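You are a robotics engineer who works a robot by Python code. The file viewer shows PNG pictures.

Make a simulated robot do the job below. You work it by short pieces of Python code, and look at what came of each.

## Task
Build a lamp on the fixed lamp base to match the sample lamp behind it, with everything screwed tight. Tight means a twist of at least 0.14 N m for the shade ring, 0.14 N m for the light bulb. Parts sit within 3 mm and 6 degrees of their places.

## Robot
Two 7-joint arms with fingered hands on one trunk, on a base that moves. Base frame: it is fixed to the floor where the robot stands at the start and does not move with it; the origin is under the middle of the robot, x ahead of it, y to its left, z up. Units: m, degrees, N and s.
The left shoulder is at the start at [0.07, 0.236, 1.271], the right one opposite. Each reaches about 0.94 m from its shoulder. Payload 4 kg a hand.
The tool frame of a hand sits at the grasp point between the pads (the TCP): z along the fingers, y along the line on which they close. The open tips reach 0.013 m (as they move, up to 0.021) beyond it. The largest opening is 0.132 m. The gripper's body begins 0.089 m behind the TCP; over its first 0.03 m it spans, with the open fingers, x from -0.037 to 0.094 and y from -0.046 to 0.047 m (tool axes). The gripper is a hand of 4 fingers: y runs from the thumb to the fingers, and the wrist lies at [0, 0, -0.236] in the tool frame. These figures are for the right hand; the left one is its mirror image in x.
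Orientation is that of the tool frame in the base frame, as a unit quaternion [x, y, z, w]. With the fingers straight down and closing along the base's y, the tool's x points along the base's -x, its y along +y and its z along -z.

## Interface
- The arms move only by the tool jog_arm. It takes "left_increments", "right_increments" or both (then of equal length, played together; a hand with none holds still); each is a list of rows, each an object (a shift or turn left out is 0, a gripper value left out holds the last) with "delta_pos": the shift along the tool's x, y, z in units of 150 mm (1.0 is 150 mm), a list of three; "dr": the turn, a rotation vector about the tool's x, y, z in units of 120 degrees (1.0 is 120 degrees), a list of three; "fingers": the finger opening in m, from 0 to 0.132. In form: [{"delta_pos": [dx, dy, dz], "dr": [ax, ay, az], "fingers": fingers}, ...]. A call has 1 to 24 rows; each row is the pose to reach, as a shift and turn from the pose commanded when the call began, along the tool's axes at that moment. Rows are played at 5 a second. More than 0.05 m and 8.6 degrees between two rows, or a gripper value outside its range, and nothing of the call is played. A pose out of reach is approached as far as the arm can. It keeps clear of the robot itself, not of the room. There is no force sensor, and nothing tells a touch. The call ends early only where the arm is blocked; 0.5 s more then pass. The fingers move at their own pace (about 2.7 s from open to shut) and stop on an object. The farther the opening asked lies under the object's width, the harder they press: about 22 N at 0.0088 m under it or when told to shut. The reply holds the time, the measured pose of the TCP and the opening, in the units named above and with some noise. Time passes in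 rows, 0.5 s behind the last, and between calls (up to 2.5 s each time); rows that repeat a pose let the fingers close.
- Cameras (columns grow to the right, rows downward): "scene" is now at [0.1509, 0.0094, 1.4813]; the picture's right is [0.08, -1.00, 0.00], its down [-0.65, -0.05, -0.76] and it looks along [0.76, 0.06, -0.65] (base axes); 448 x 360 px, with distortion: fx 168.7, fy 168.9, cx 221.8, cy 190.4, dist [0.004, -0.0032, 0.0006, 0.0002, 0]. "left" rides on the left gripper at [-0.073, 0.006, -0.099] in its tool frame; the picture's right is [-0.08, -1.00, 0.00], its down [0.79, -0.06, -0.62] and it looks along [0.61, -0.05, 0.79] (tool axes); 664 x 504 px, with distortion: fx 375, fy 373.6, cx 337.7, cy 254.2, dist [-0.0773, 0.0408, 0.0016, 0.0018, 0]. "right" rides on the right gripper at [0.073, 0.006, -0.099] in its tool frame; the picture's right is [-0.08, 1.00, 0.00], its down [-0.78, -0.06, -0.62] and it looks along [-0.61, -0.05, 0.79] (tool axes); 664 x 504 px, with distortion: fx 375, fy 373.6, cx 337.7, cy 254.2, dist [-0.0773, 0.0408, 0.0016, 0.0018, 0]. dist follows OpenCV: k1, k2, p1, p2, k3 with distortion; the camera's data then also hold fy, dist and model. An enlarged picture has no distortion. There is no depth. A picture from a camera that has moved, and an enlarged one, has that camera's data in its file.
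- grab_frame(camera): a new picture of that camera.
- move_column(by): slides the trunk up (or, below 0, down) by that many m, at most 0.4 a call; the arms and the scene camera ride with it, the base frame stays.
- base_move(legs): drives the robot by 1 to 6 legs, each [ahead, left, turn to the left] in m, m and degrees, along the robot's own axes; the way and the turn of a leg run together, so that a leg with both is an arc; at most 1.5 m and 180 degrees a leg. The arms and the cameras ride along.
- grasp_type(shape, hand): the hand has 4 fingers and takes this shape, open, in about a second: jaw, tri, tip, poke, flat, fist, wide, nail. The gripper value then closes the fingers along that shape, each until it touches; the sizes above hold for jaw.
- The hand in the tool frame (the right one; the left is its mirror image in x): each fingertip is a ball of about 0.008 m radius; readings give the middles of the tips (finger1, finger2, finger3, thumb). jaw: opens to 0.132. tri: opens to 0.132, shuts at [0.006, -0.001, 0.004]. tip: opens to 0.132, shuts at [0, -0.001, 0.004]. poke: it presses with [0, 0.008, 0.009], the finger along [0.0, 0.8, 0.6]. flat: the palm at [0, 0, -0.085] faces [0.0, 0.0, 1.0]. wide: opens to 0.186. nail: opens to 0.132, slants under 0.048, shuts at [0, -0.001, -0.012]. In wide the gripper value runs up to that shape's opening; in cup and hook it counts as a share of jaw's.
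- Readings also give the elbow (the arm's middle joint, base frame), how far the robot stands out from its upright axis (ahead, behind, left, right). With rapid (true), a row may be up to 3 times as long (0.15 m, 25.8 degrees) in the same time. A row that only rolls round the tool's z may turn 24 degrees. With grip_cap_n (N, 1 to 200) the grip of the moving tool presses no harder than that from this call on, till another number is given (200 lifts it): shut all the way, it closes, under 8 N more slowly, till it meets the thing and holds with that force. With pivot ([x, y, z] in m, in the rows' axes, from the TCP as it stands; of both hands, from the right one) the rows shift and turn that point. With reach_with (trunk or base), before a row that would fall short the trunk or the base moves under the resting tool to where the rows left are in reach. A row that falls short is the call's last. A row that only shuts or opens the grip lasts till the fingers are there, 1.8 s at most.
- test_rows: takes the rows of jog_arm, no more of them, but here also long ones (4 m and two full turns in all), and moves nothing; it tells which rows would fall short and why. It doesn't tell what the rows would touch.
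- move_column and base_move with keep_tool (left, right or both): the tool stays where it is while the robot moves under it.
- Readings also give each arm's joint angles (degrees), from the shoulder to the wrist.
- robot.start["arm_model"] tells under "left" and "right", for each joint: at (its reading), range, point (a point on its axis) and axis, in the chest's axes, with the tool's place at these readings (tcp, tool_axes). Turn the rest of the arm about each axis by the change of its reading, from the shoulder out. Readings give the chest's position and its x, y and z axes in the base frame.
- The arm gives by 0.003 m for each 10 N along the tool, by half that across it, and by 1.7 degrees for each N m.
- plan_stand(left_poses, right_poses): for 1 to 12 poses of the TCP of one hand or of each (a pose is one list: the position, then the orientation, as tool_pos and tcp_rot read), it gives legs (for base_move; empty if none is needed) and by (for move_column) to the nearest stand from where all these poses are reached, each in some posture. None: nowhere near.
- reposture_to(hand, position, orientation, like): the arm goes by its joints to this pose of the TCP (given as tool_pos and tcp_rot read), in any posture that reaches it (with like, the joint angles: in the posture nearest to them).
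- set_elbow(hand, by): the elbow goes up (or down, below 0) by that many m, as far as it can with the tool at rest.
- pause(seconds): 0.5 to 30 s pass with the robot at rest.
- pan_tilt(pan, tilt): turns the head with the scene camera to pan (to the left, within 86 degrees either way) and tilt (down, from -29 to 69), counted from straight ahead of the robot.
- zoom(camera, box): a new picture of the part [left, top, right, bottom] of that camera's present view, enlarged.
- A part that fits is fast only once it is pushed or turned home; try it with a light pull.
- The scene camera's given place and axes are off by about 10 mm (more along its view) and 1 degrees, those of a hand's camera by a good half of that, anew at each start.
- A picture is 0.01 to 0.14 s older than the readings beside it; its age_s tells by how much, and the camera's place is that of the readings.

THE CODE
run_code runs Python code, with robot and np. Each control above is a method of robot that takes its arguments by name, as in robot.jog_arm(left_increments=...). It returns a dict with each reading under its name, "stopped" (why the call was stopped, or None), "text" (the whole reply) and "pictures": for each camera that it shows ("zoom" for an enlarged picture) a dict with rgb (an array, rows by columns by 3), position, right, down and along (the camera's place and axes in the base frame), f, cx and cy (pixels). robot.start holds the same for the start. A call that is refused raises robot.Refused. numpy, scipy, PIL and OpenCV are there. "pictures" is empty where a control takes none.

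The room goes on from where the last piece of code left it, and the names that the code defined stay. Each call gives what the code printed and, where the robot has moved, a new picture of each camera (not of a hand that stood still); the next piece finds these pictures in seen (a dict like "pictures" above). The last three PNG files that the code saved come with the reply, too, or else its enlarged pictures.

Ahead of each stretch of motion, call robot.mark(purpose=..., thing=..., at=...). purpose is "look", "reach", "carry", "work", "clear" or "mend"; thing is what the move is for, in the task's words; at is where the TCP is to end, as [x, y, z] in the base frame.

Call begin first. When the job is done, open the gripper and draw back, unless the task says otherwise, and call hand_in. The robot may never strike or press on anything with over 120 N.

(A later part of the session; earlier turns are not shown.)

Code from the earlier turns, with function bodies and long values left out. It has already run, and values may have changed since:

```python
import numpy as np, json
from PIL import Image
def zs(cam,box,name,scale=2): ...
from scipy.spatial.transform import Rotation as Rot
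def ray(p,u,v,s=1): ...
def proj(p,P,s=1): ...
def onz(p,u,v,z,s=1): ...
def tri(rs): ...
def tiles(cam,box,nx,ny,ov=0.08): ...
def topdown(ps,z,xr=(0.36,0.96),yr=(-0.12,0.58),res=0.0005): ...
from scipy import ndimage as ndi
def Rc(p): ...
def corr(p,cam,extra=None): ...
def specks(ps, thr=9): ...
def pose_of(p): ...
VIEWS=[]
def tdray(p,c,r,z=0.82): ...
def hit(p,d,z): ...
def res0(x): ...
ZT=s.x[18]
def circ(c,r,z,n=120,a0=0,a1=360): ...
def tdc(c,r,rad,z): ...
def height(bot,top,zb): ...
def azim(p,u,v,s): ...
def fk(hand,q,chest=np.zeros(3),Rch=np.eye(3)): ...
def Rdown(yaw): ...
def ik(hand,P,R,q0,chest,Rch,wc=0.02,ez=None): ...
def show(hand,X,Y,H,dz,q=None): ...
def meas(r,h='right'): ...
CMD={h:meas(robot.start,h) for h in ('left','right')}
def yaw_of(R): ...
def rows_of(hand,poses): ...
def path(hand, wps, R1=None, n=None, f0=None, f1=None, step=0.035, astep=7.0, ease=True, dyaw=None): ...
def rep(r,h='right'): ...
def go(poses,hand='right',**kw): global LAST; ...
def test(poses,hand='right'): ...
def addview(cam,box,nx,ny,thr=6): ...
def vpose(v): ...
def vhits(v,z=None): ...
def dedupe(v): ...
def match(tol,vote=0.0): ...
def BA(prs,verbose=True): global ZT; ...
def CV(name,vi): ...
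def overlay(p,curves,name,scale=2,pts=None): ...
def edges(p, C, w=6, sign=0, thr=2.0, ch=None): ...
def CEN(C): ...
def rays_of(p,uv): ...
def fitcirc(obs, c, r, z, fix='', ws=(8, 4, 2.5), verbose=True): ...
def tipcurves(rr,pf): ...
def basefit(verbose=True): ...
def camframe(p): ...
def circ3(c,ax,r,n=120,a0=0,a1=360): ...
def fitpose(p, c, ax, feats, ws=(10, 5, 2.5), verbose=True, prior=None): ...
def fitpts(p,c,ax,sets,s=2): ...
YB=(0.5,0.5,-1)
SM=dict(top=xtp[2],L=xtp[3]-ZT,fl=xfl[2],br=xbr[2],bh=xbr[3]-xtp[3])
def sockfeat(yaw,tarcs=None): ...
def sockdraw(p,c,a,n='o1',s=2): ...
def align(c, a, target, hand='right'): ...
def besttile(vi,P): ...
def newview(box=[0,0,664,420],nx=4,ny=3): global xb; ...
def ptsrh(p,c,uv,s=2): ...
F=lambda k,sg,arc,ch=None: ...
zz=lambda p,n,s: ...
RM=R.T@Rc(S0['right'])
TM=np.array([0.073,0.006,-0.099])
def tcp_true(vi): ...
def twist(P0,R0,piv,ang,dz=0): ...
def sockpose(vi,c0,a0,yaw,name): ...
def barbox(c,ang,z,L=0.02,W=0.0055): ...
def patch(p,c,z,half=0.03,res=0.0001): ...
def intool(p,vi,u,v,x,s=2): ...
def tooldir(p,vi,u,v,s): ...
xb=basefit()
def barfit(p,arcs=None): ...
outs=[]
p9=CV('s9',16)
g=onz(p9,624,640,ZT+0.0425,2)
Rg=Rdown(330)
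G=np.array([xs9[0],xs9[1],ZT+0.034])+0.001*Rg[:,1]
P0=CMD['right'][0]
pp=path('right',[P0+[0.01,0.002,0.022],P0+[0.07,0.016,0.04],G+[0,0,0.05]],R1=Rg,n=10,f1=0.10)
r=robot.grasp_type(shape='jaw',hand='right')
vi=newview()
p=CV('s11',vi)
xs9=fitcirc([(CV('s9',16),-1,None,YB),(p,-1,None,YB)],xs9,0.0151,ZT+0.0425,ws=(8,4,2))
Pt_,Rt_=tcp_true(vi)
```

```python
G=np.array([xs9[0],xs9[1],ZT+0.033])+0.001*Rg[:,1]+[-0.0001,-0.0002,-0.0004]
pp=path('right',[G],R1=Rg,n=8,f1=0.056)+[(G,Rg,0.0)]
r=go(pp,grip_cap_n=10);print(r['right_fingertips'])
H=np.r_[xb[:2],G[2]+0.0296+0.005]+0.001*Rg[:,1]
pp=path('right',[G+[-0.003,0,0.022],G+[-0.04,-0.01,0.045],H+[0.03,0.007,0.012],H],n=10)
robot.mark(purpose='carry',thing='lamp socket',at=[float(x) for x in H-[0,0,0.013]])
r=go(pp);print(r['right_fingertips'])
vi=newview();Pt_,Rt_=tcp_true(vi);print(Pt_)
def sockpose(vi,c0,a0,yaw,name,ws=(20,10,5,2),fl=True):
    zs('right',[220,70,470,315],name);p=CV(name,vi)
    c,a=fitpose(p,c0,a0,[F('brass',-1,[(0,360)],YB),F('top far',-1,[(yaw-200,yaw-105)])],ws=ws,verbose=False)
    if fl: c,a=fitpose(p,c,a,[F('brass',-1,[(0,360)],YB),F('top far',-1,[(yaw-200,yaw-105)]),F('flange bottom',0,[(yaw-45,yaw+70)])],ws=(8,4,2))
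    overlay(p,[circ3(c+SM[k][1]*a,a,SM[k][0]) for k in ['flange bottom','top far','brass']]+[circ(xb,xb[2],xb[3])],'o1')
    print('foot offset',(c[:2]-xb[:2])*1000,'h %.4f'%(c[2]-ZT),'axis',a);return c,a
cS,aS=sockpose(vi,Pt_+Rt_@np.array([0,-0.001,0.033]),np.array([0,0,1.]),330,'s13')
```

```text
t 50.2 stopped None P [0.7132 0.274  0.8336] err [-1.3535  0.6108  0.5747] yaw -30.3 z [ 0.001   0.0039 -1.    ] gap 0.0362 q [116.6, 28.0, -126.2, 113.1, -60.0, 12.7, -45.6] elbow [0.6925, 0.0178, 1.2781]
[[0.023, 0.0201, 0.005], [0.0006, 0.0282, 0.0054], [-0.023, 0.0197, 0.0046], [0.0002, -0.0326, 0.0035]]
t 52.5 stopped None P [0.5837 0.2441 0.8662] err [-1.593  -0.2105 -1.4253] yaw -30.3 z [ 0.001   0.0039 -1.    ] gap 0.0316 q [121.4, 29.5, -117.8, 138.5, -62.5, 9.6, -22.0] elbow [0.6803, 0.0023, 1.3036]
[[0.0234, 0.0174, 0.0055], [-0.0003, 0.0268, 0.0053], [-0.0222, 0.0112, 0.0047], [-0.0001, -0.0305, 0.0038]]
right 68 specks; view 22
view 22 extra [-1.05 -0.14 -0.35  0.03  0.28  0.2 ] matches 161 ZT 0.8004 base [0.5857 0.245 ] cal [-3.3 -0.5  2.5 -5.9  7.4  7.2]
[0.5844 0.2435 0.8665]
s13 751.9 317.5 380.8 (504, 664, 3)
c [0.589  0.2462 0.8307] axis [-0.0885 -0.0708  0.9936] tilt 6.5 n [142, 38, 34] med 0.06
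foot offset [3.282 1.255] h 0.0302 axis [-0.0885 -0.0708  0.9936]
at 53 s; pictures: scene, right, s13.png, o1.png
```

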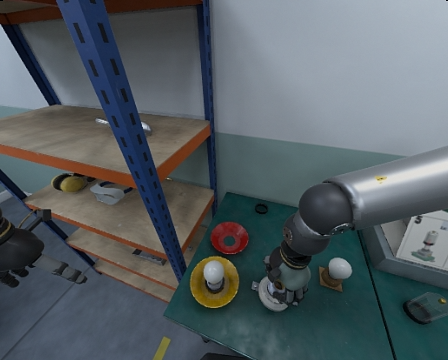

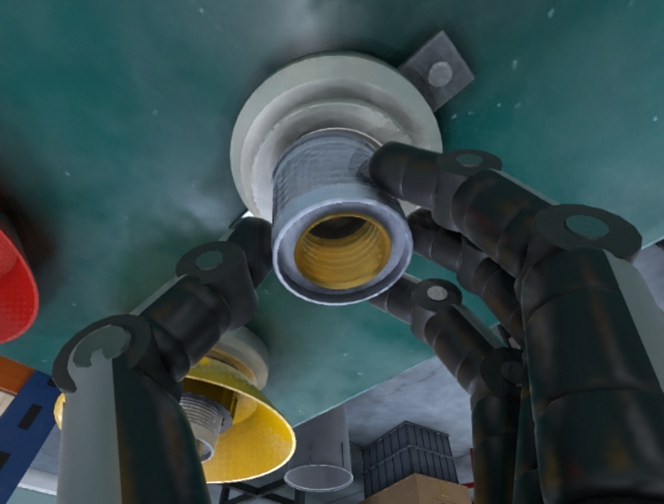

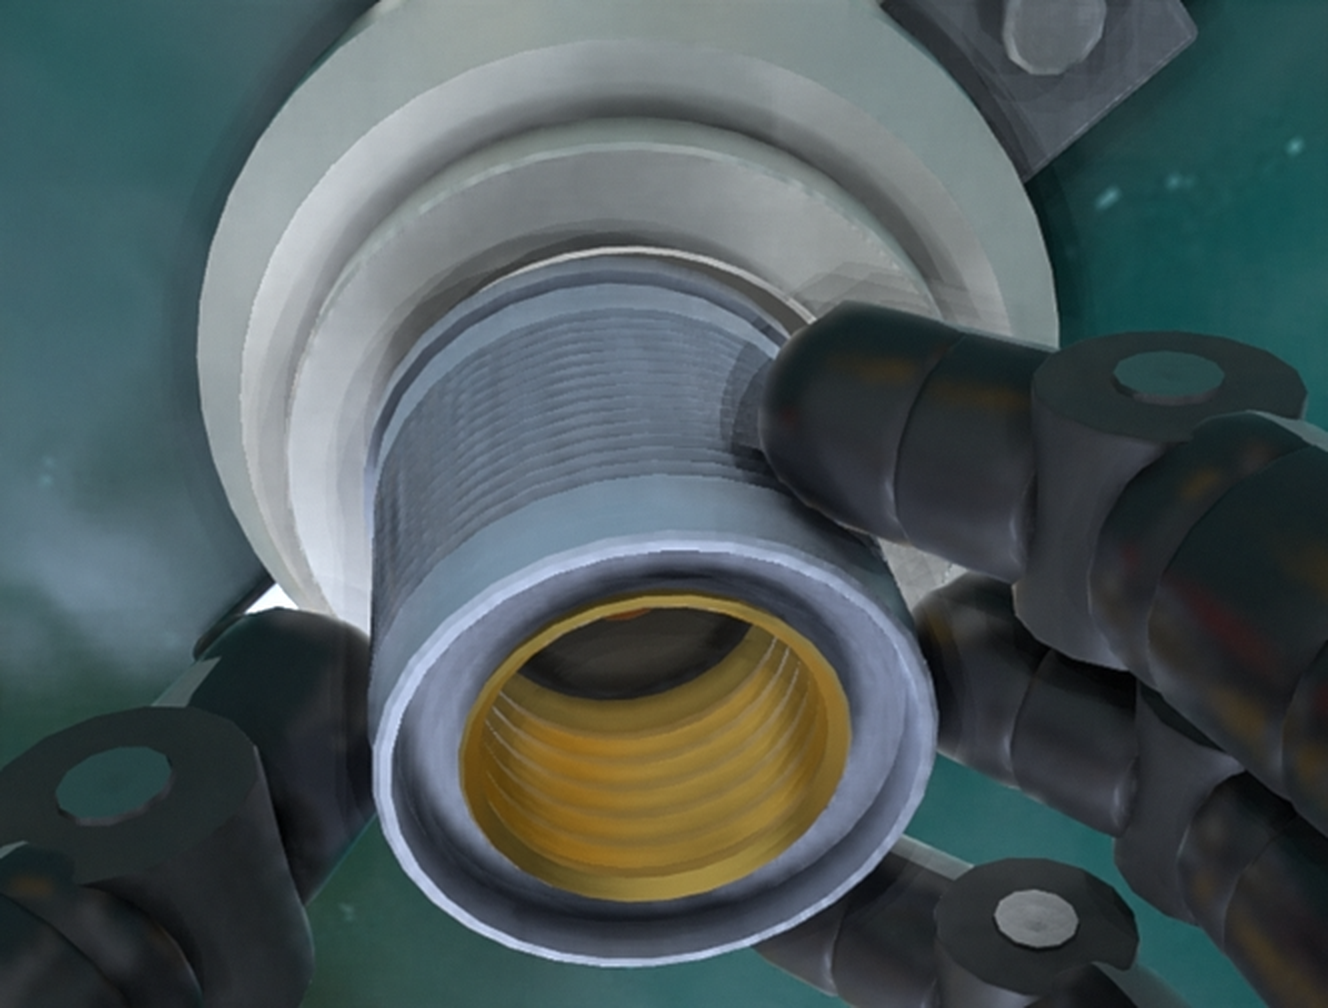

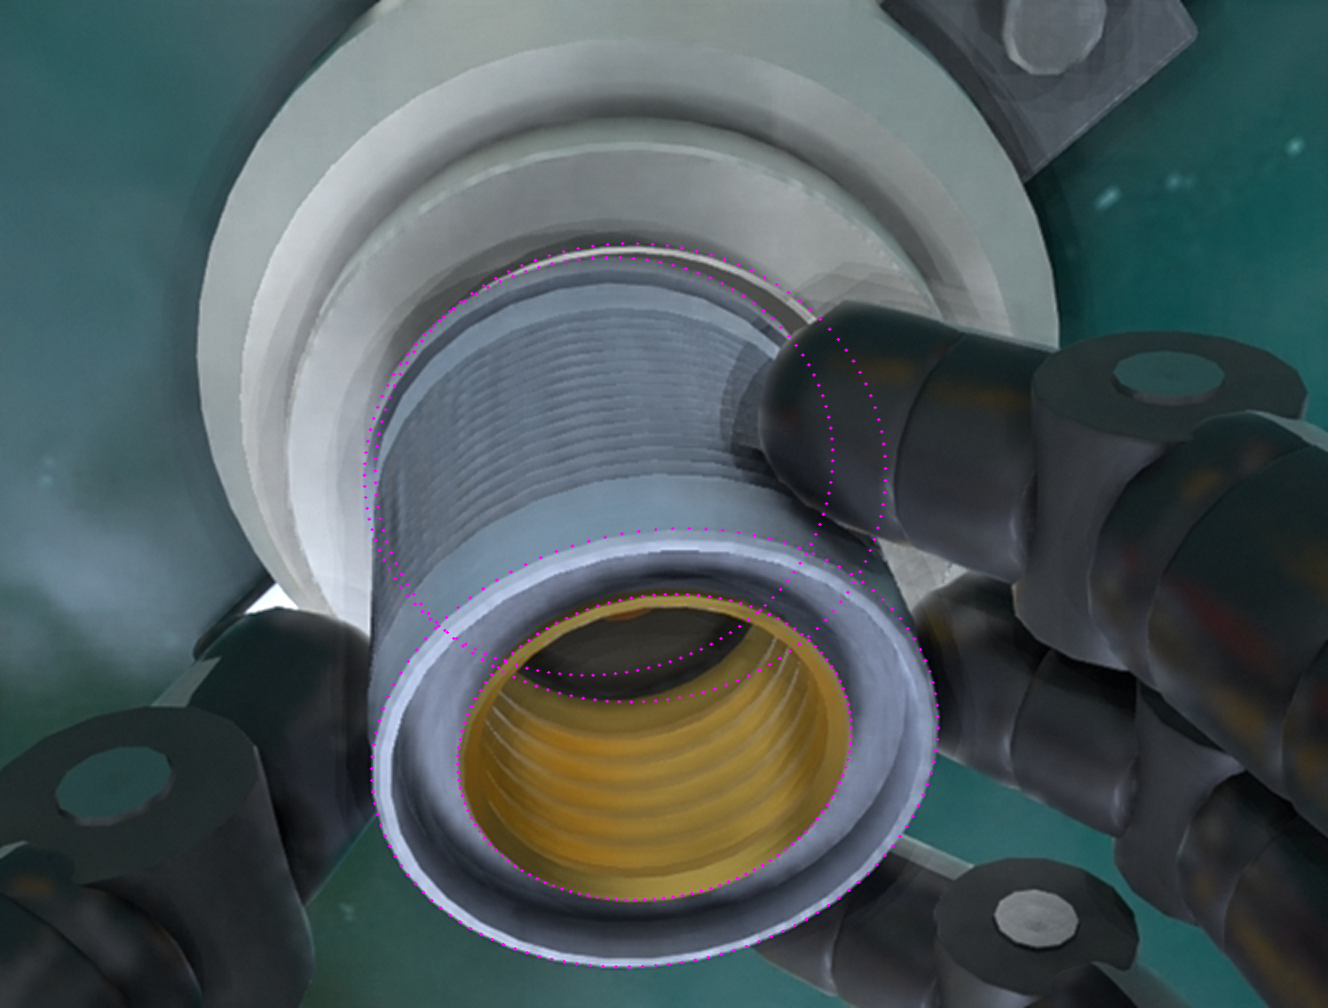

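```python
P1,R1=align(cS,aS,[xb[0],xb[1],ZT+0.0312])
P1=P1+(CMD['right'][0]-CMD['right'][0])  # relative move in the commanded frame
pa=path('right',[P1],R1=R1,n=3)+[(P1-[0,0,d],R1,None) for d in (0.0025,0.005,0.0068)]
robot.mark(purpose='work',thing='lamp socket (seat it on the key in the lamp base)',at=[float(x) for x in pa[-1][0]])
r=go(pa);print(r['right_fingertips'])
Pp,Rp=Pt_,Rt_
vi=newview();Pt_,Rt_=tcp_true(vi);print(Pt_,CMD['right'][0])
cS,aS=sockpose(vi,Pt_+Rt_@Rp.T@(cS-Pp),Rt_@Rp.T@aS,330,'s14')
```

```text
t 54.2 stopped None P [0.5833 0.2469 0.8639] err [-2.0031  1.2095  1.8798] yaw -30.0 z [-0.0892 -0.0713 -0.9935] gap 0.0317 q [120.6, 27.2, -119.1, 132.6, -62.3, 17.1, -26.1] elbow [0.6807, 0.0183, 1.2983]
[[0.0229, 0.0161, 0.0048], [-0.0003, 0.0268, 0.0053], [-0.0222, 0.0112, 0.0047], [0.0008, -0.0298, 0.0036]]
right 65 specks; view 23
view 23 extra [ 0.6   0.52 -0.3   1.04  0.38 -0.54] matches 126 ZT 0.8004 base [0.5857 0.245 ] cal [-3.2 -0.4  2.5 -5.8  7.4  7.1]
[0.5844 0.2461 0.8635] [0.5853 0.2457 0.862 ]
s14 751.9 317.5 380.8 (504, 664, 3)
c [0.5846 0.2464 0.8275] axis [0.0183 0.0002 0.9998] tilt 1.0 n [144, 38, 23] med 0.05
foot offset [-1.1929  1.3223] h 0.0271 axis [0.0183 0.0002 0.9998]
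at 54 s; pictures: scene, right, s14.png, o1.png
```

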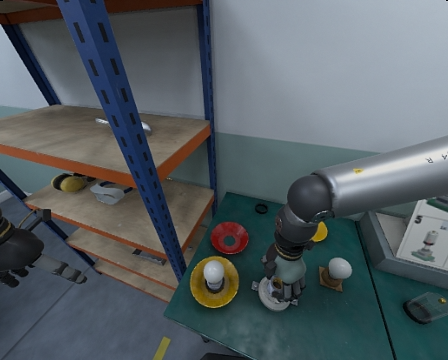

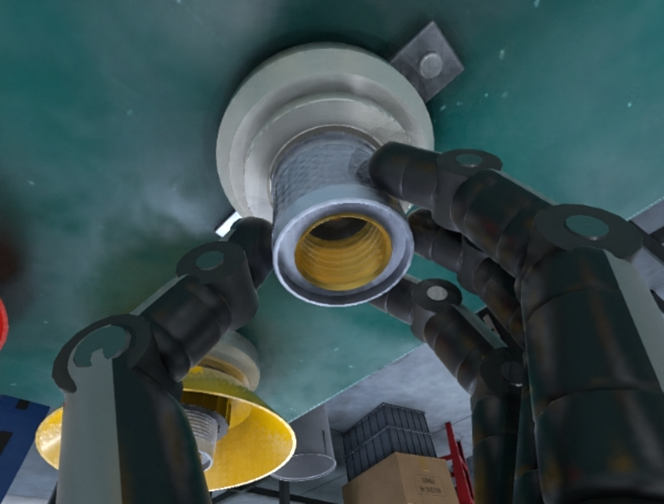

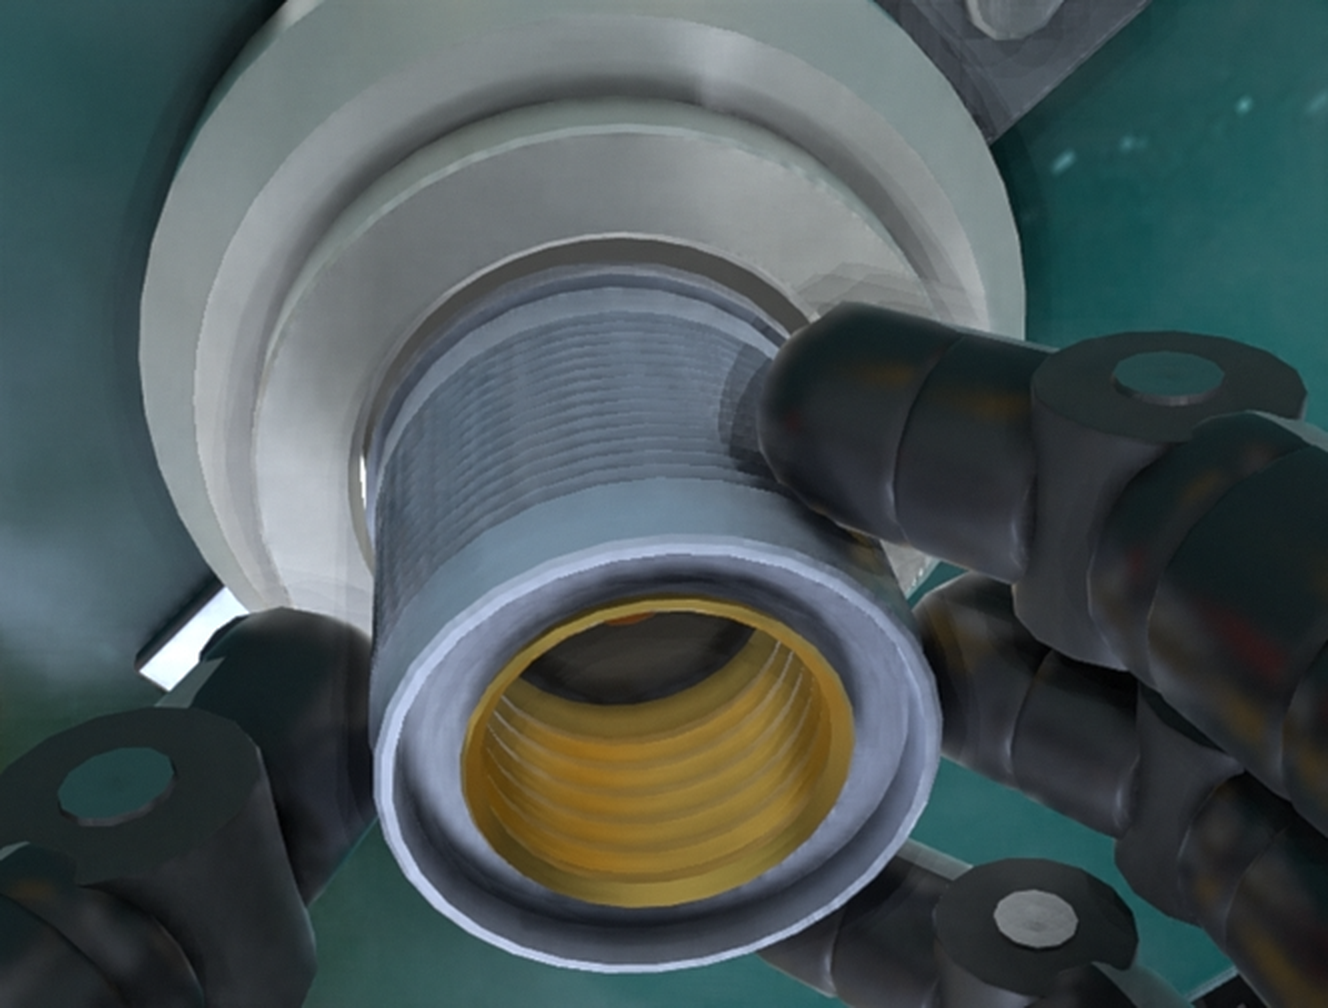

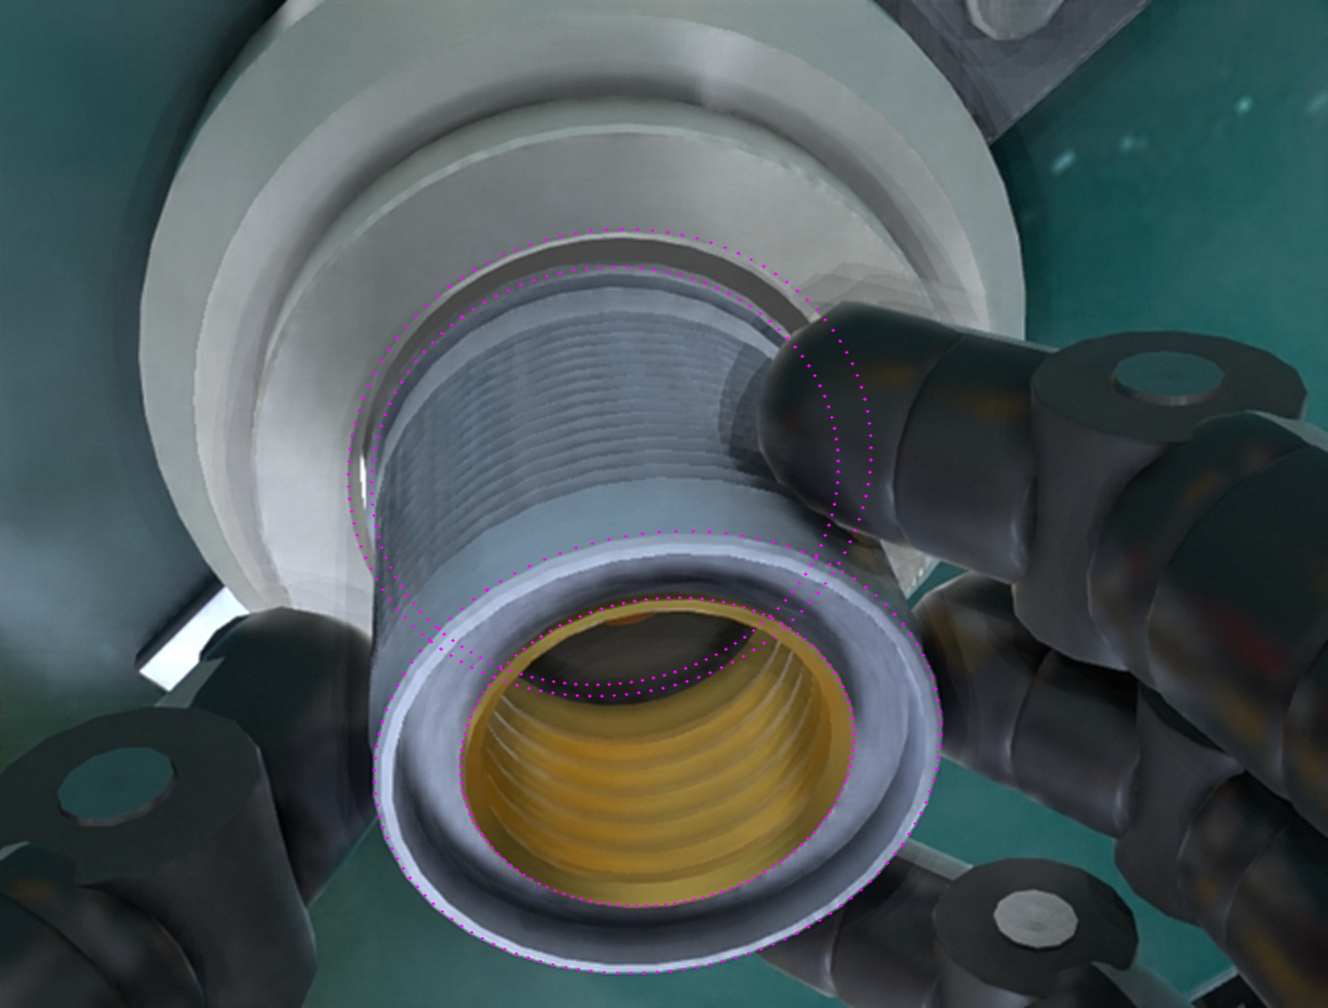

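```python
vs=addview('scene',[175,200,365,358],3,3);dedupe(vs);vsi=len(VIEWS)-1;BA(match(0.002,0.008),False);BA(match(0.0012),False);xb=basefit()
zs('scene',[253,268,297,310],'b5');pb5=CV('b5',vsi);p14=CV('s14',23)
zs('right',[255,100,405,214],'f14');pf14=CV('f14',23)
cS,aS=fitpose([p14,pf14],cS,aS,[[F('brass',-1,[(0,360)],YB),F('top far',-1,[(130,225)])],[F('flange bottom',-1,[(280,400)])]],ws=(8,4,2))
print('foot offset',(cS[:2]-xb[:2])*1000,'h %.4f'%(cS[2]-ZT))
cs=[circ3(cS+SM[k][1]*aS,aS,SM[k][0],60) for k in ['flange bottom','top far','brass']]+[circ(xb,xb[2],xb[3],60)]
overlay(pb5,cs,'o1',3);overlay(pf14,cs,'o2')
```

```text
scene 322 specks; view 24
c [0.5857 0.245 ] dia 0.0503 z 0.8300 (h 0.0296) n [129, 131, 140] med 0.06
b5 1445.4 -231.1 -662.6 (358, 448, 3)
f14 1612.2 366.5 677.9 (504, 664, 3)
c [0.5854 0.2462 0.828 ] axis [0.0066 0.0008 1.    ] tilt 0.4 n [144, 38, 48] med 0.05
foot offset [-0.3191  1.1144] h 0.0276
at 54 s; pictures: f14.png, o1.png, o2.png
```

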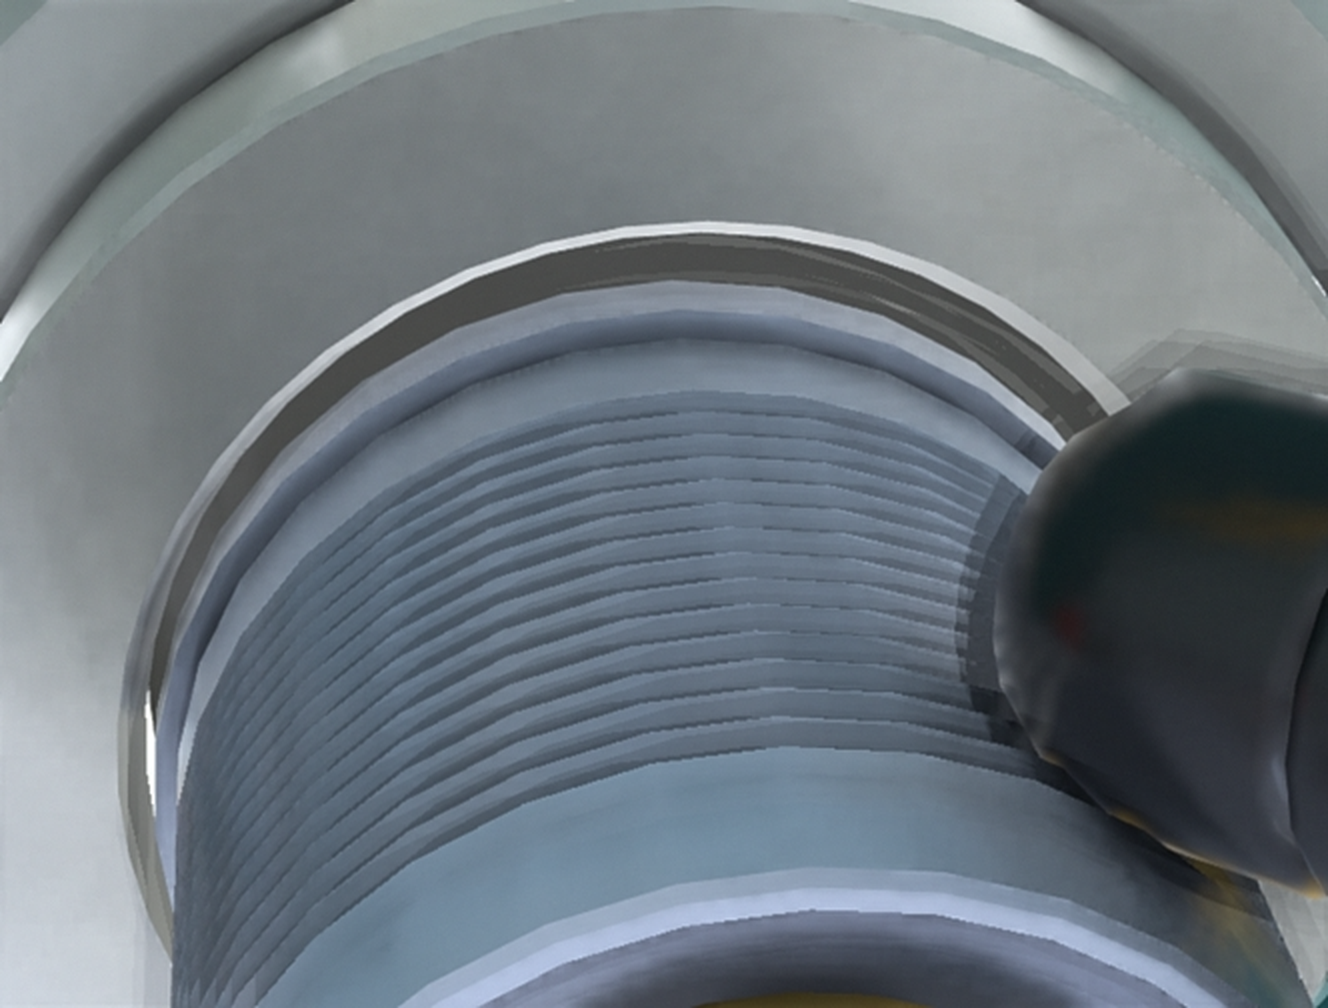

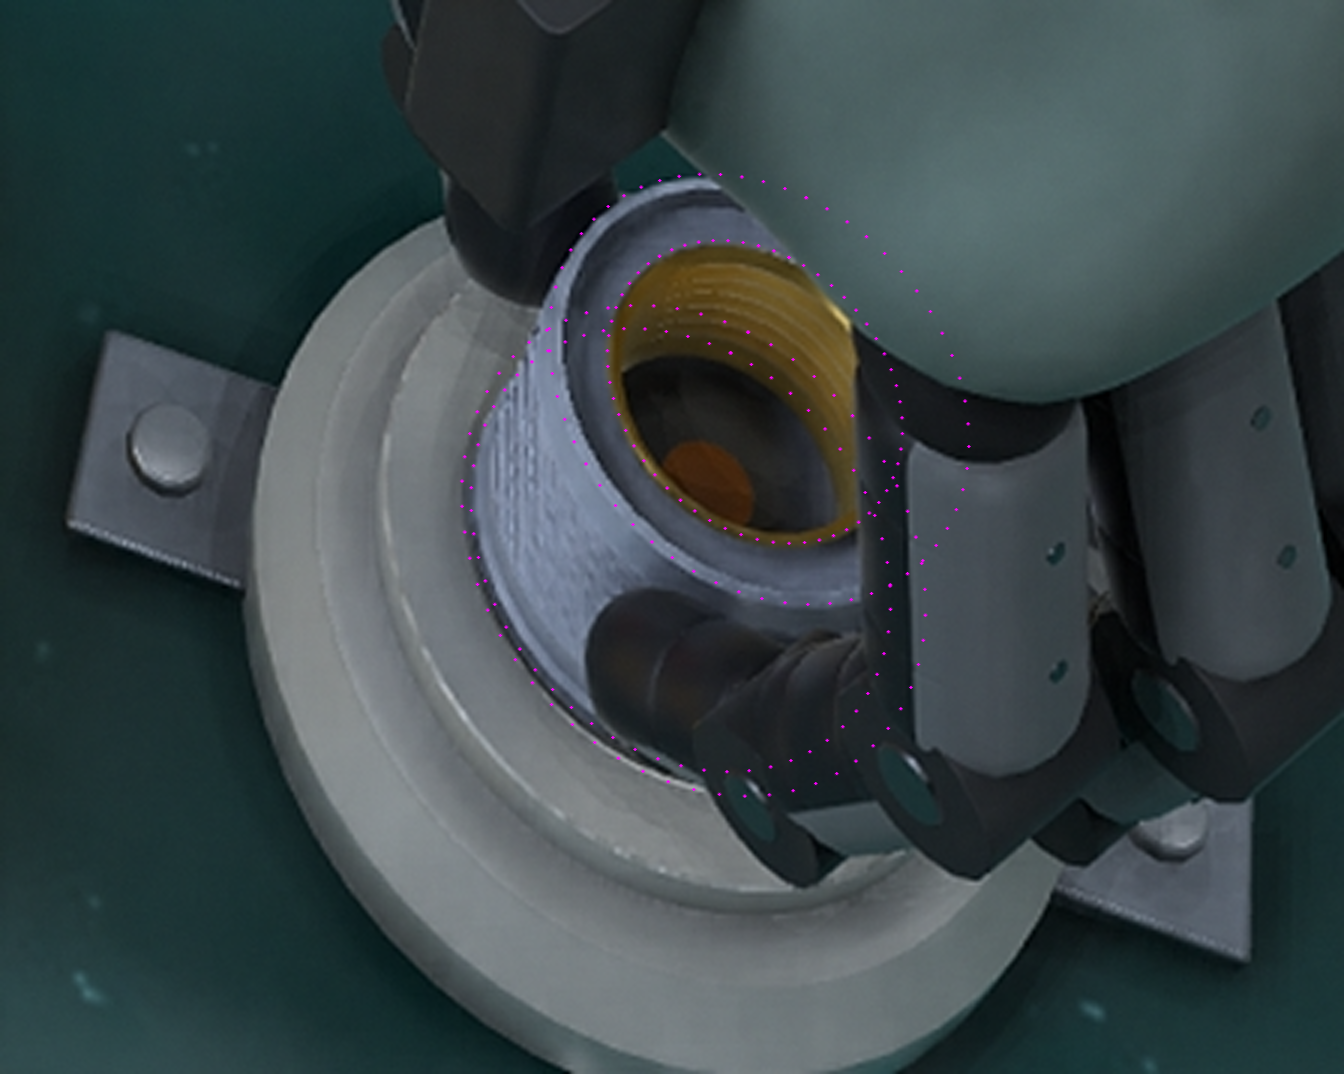

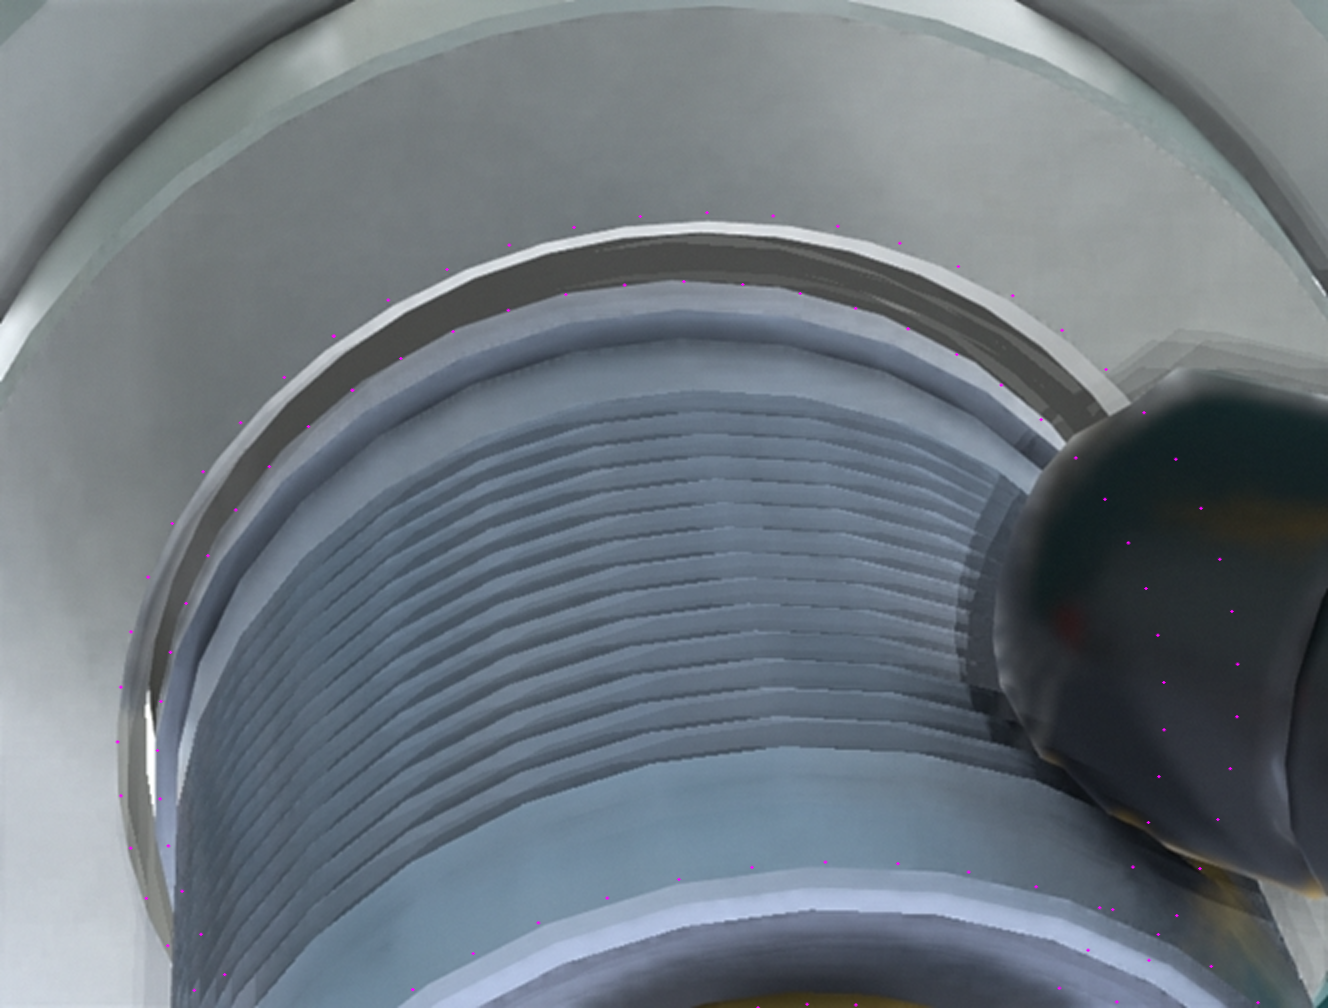

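```python
Pt_,Rt_=tcp_true(23)
P0,R0=CMD['right'];P0=P0+np.r_[xb[:2]-cS[:2],-0.0003];piv=P0+(cS-Pt_)
print(test([twist(P0,R0,piv,-a)+(None,) for a in range(8,193,8)]))
def zread(r):
    P,R=meas(r);p=r['pictures']['right'];return 0.5*(P[2]+(np.array(p['position'])-Rc(p)@RM.T@TM)[2])
robot.mark(purpose='work',thing='lamp socket (turn it till it drops on the key)',at=[float(x) for x in P0-[0,0,0.003]])
ang=0
for k in range(6):
    pp=[twist(P0,R0,piv,-(ang+a))+(None,) for a in (8,16,24,32)];ang+=32
    r=go(pp);z=zread(r);print('   turned',ang,'z %.4f'%z)
    if z<0.8635-0.0017 or r['stopped']: break
```

```text
right hand would fall short: row 23, 24 (row 23: joint 3, 4, 7 at its end (1 is at the shoulder); short by 0.001 m and 18.0 degrees; another posture of the arm reaches the last pose; with reach_with the robot looks for a place from which the rows are in reach)
right fingertips at the last pose, as now bent (base frame): [[0.58, 0.273, 0.857], [0.605, 0.265, 0.86], [0.612, 0.239, 0.859], [0.566, 0.223, 0.855]]
t 55.4 stopped None P [0.5857 0.2469 0.8631] err [-0.0773  1.7755  1.3798] yaw -62.1 z [-0.1113 -0.0147 -0.9937] gap 0.0311 q [119.0, 31.5, -117.6, 133.5, -62.4, 15.7, 3.7] elbow [0.6891, -0.0061, 1.2877]
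Traceback (most recent call last):
  File "code58", line 11, in <module>
    r=go(pp);z=zread(r);print('   turned',ang,'z %.4f'%z)
               ~~~~~^^^
  File "code58", line 6, in zread
    P,R=meas(r);p=r['pictures']['right'];return 0.5*(P[2]+(np.array(p['position'])-Rc(p)@RM.T@TM)[2])
                  ~~~~~~~~~~~~~^^^^^^^^^
KeyError: 'right'
at 55 s; pictures: scene, right
```

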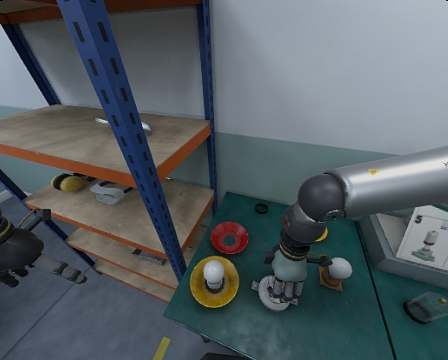

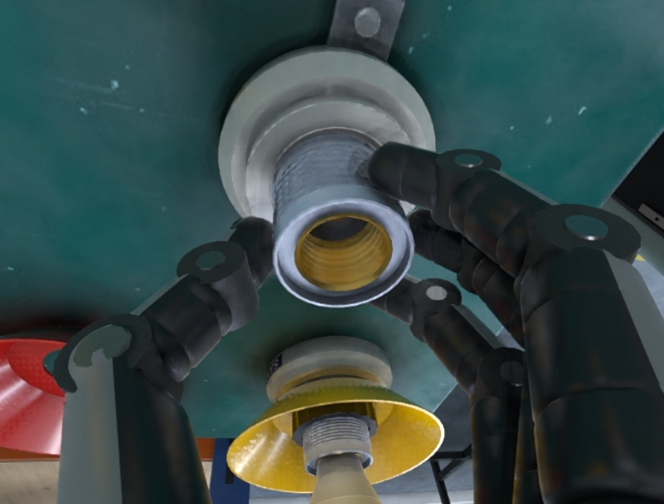

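```python
def zread(r):
    P,R=meas(r);p=robot.grab_frame(camera='right')['pictures']['right'];return 0.5*(P[2]+(np.array(p['position'])-Rc(p)@RM.T@TM)[2])
def track(yaw,name,arc=(-50,70)):
    global cS,aS,Pt_,Rt_,vi
    Pp,Rp=Pt_,Rt_;vi=newview();Pt_,Rt_=tcp_true(vi);print('tcp',Pt_,'defl',(Pt_-CMD['right'][0])*1000,'rot defl',np.degrees(Rot.from_matrix(Rt_@CMD['right'][1].T).as_rotvec()))
    zs('right',[255,100,405,214],name+'f');zs('right',[220,70,470,315],name);p=CV(name,vi);pf=CV(name+'f',vi)
    c,a=Pt_+Rt_@Rp.T@(cS-Pp),Rt_@Rp.T@aS
    c,a=fitpose(p,c,a,[F('brass',-1,[(0,360)],YB),F('top far',-1,[(yaw-200,yaw-105)])],ws=(20,10,5),verbose=False)
    cS,aS=fitpose([p,pf],c,a,[[F('brass',-1,[(0,360)],YB),F('top far',-1,[(yaw-200,yaw-105)])],[F('flange bottom',-1,[(yaw+arc[0],yaw+arc[1])])]],ws=(14,8,4,2))
    print('foot offset',(cS[:2]-xb[:2])*1000,'h %.4f'%(cS[2]-ZT))
    overlay(pf,[circ3(cS+SM[k][1]*aS,aS,SM[k][0]) for k in ['flange bottom','top far','brass']]+[circ(xb,xb[2],xb[3])],'o1')
track(298,'s15')
```

```text
right 80 specks; view 25
view 25 extra [ 0.53 -0.23  0.23  1.3  -0.17 -0.02] matches 236 ZT 0.8004 base [0.5858 0.2451] cal [-3.2 -0.4  2.6 -5.7  7.4  7.1]
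tcp [0.586  0.2461 0.8632] defl [0.1759 0.9717 1.4981] rot defl [-0.0483 -0.3998 -0.0612]
s15f 1612.2 366.5 677.9 (504, 664, 3)
s15 751.9 317.5 380.8 (504, 664, 3)
c [0.586  0.2459 0.8274] axis [ 0.0178 -0.0043  0.9998] tilt 1.0 n [136, 38, 18] med 0.05
foot offset [0.2811 0.856 ] h 0.0270
at 55 s; pictures: s15f.png, s15.png, o1.png
```

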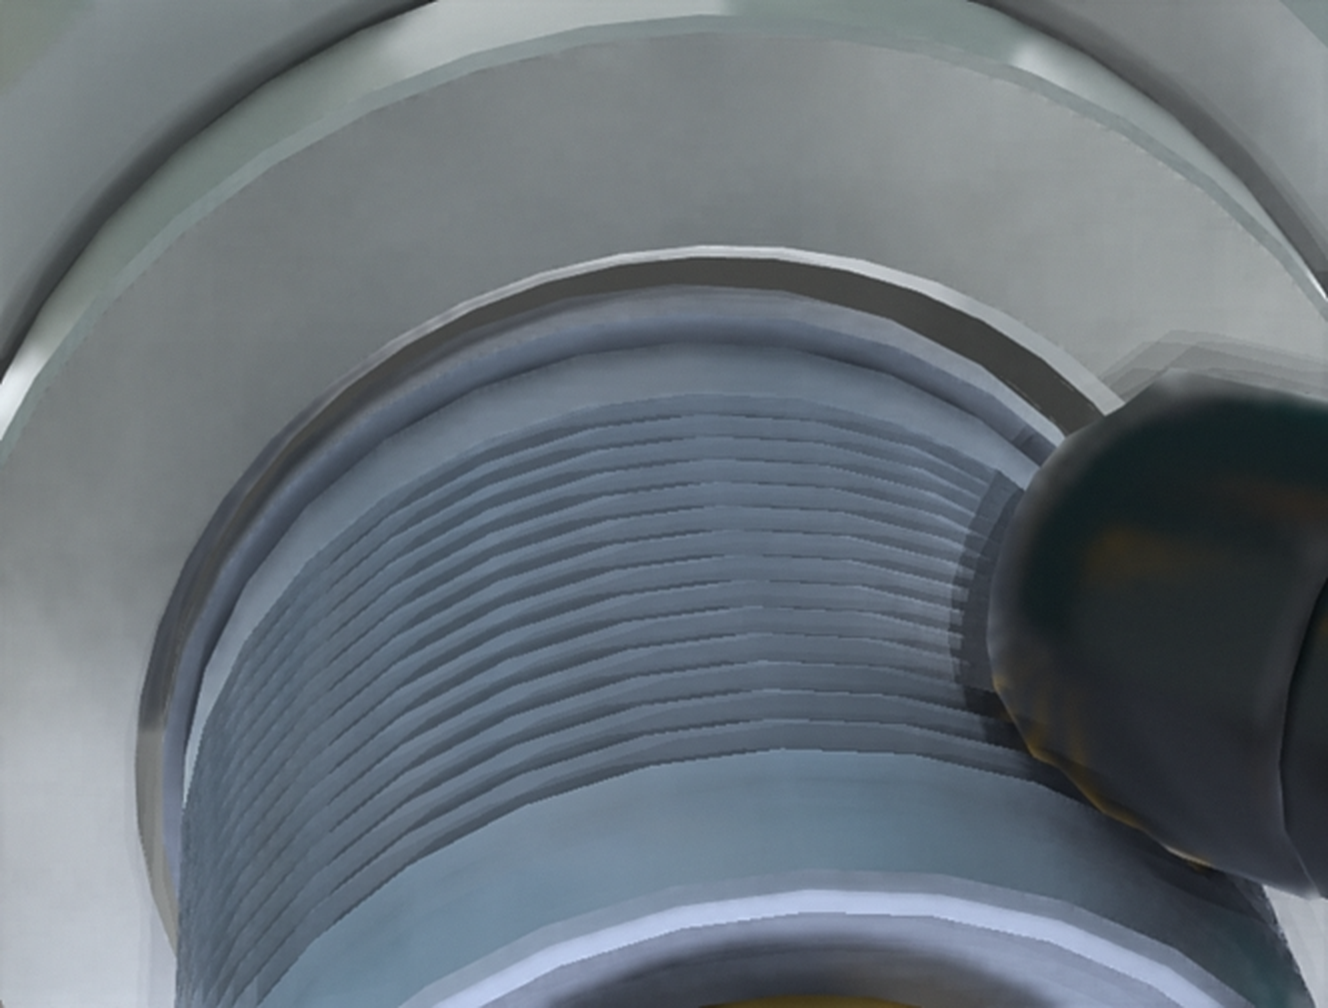

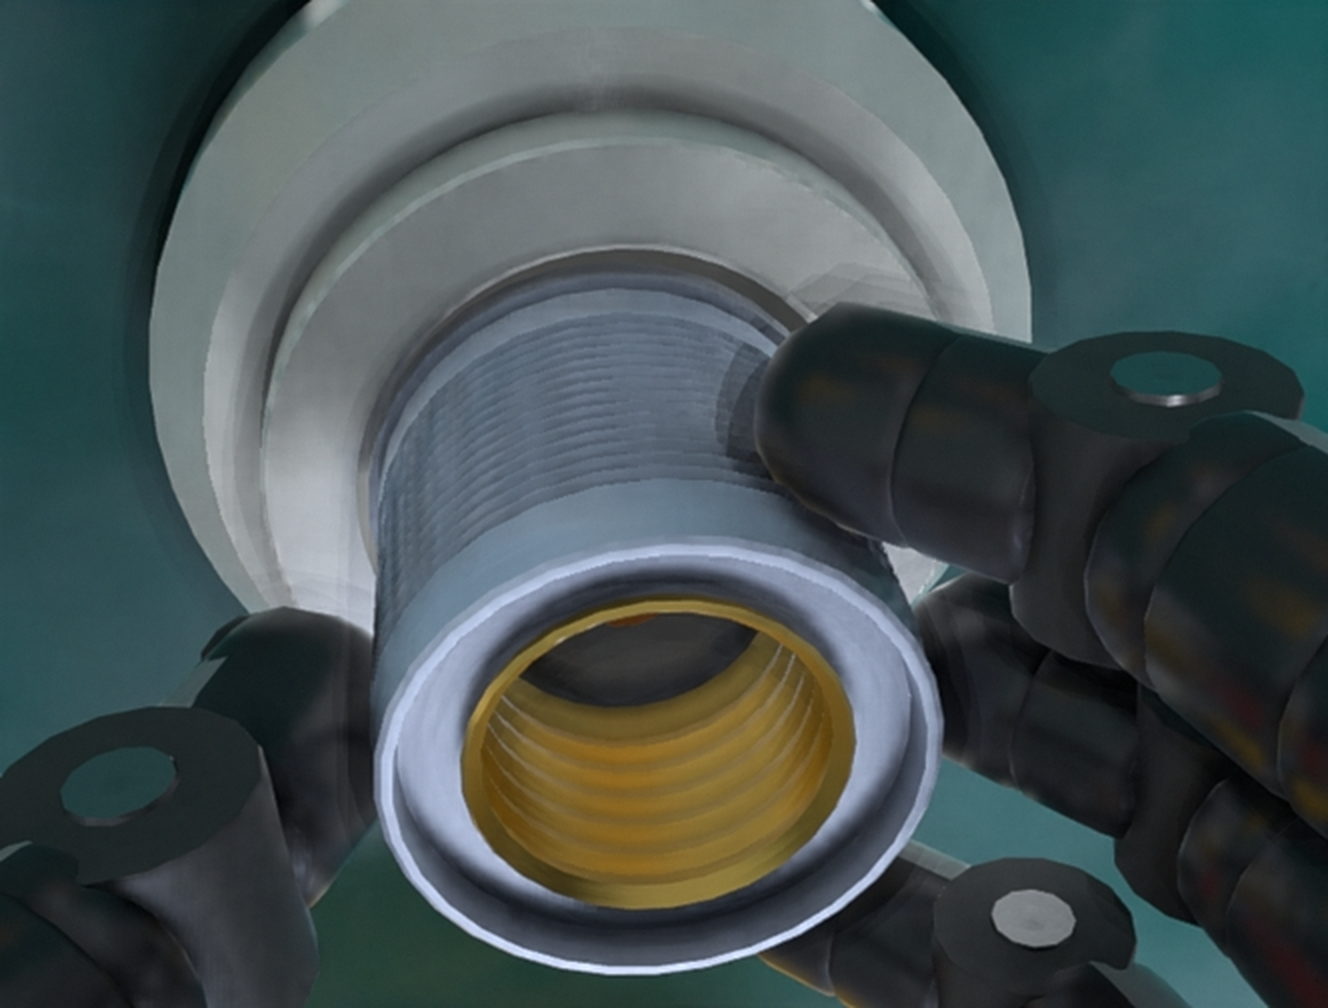

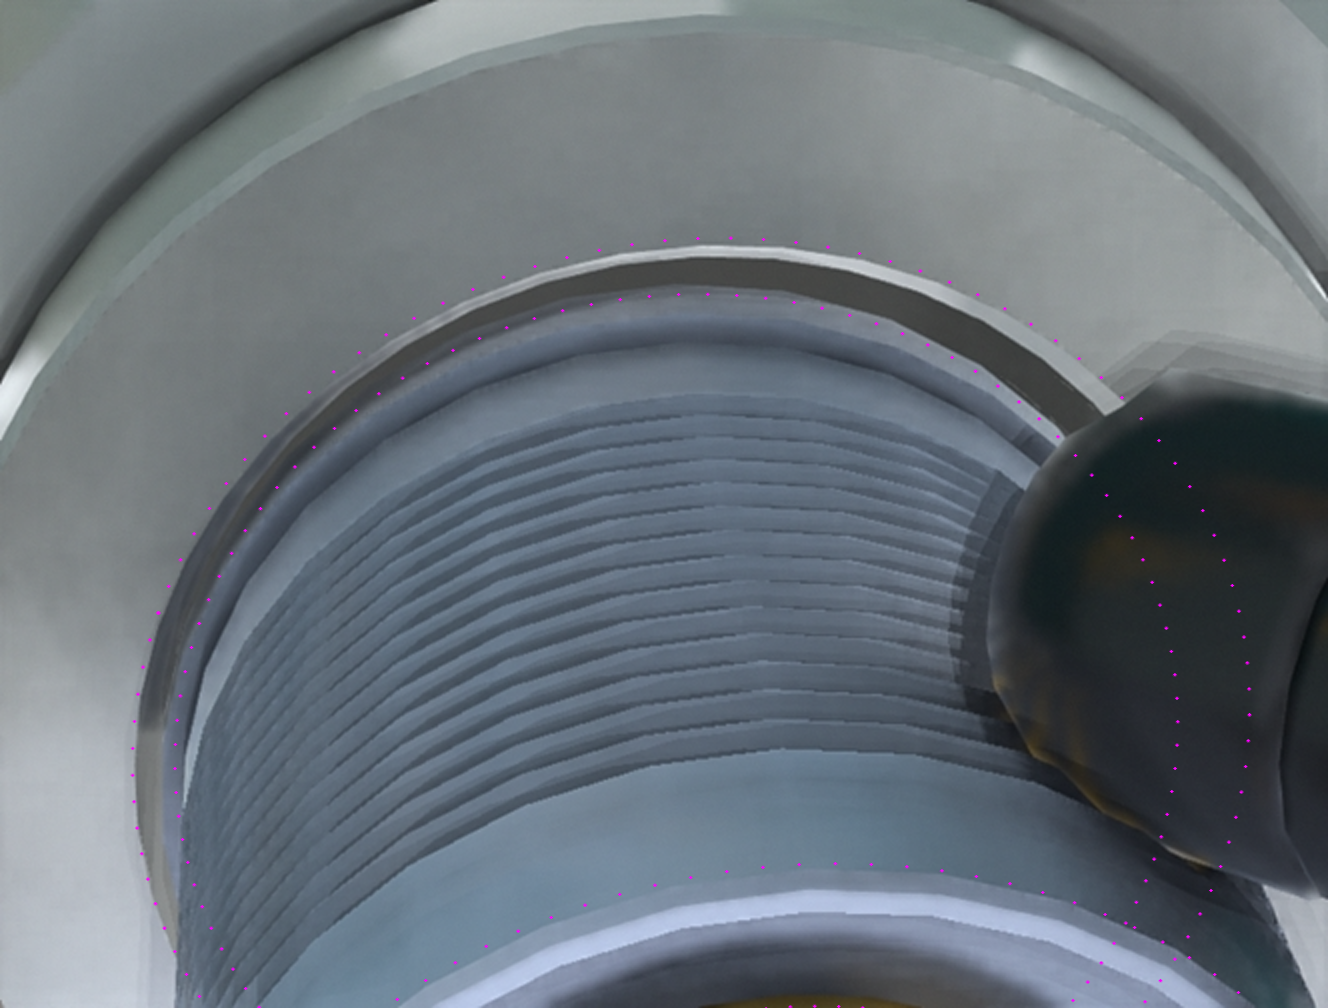

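```python
P0,R0=CMD['right'];P0=P0+[-0.0006,-0.0005,0];piv=P0+(cS-Pt_)
ang=0
for k in range(5):
    pp=[twist(P0,R0,piv,-(ang+a))+(None,) for a in (7,14,21,28)];ang+=28
    r=go(pp);z=zread(r);print('   turned',32+ang,'z %.4f'%z)
    if z<0.8632-0.0015 or r['stopped']: break
track(298-ang,'s16')
```

```text
t 56.5 stopped None P [0.584  0.2454 0.8636] err [-1.2635  0.7496  1.8798] yaw -90.3 z [-0.103   0.0411 -0.9938] gap 0.0311 q [118.0, 35.2, -116.6, 135.7, -62.0, 12.9, 31.2] elbow [0.6908, -0.0259, 1.2794]
   turned 60 z 0.8631
t 57.8 stopped None P [0.5842 0.2451 0.8632] err [-1.1518  0.4672  1.4798] yaw -118.0 z [-0.0711  0.0831 -0.994 ] gap 0.0311 q [117.2, 37.2, -115.4, 138.1, -62.4, 9.3, 59.5] elbow [0.6891, -0.039, 1.272]
   turned 88 z 0.8627
t 59.1 stopped None P [0.5847 0.245  0.8616] err [-0.7215  0.4242 -0.1202] yaw -146.0 z [-0.0233  0.1099 -0.9937] gap 0.0311 q [116.5, 37.7, -114.2, 140.6, -63.4, 5.1, 89.4] elbow [0.6893, -0.0381, 1.2677]
   turned 116 z 0.8618
t 60.4 stopped None P [0.5845 0.2449 0.8615] err [-0.9563  0.4072 -0.2202] yaw -174.2 z [ 0.0363  0.1099 -0.9933] gap 0.031 q [116.8, 35.6, -114.5, 142.5, -64.2, 1.3, 120.9] elbow [0.6893, -0.0279, 1.2753]
   turned 144 z 0.8612
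right 76 specks; view 26
view 26 extra [-0.07  0.44 -0.26  0.7   0.95 -0.44] matches 268 ZT 0.8004 base [0.5858 0.2451] cal [-3.2 -0.4  2.6 -5.7  7.4  7.1]
tcp [0.5841 0.2442 0.8612] defl [-1.3206 -0.3244 -0.4783] rot defl [-0.0019 -0.3397 -0.1999]
s16f 1612.2 366.5 677.9 (504, 664, 3)
s16 751.9 317.5 380.8 (504, 664, 3)
c [0.5856 0.2447 0.8257] axis [ 0.0205 -0.0107  0.9997] tilt 1.3 n [136, 38, 40] med 0.10
foot offset [-0.1247 -0.416 ] h 0.0253
at 60 s; pictures: scene, right, s16f.png, s16.png, o1.png
```

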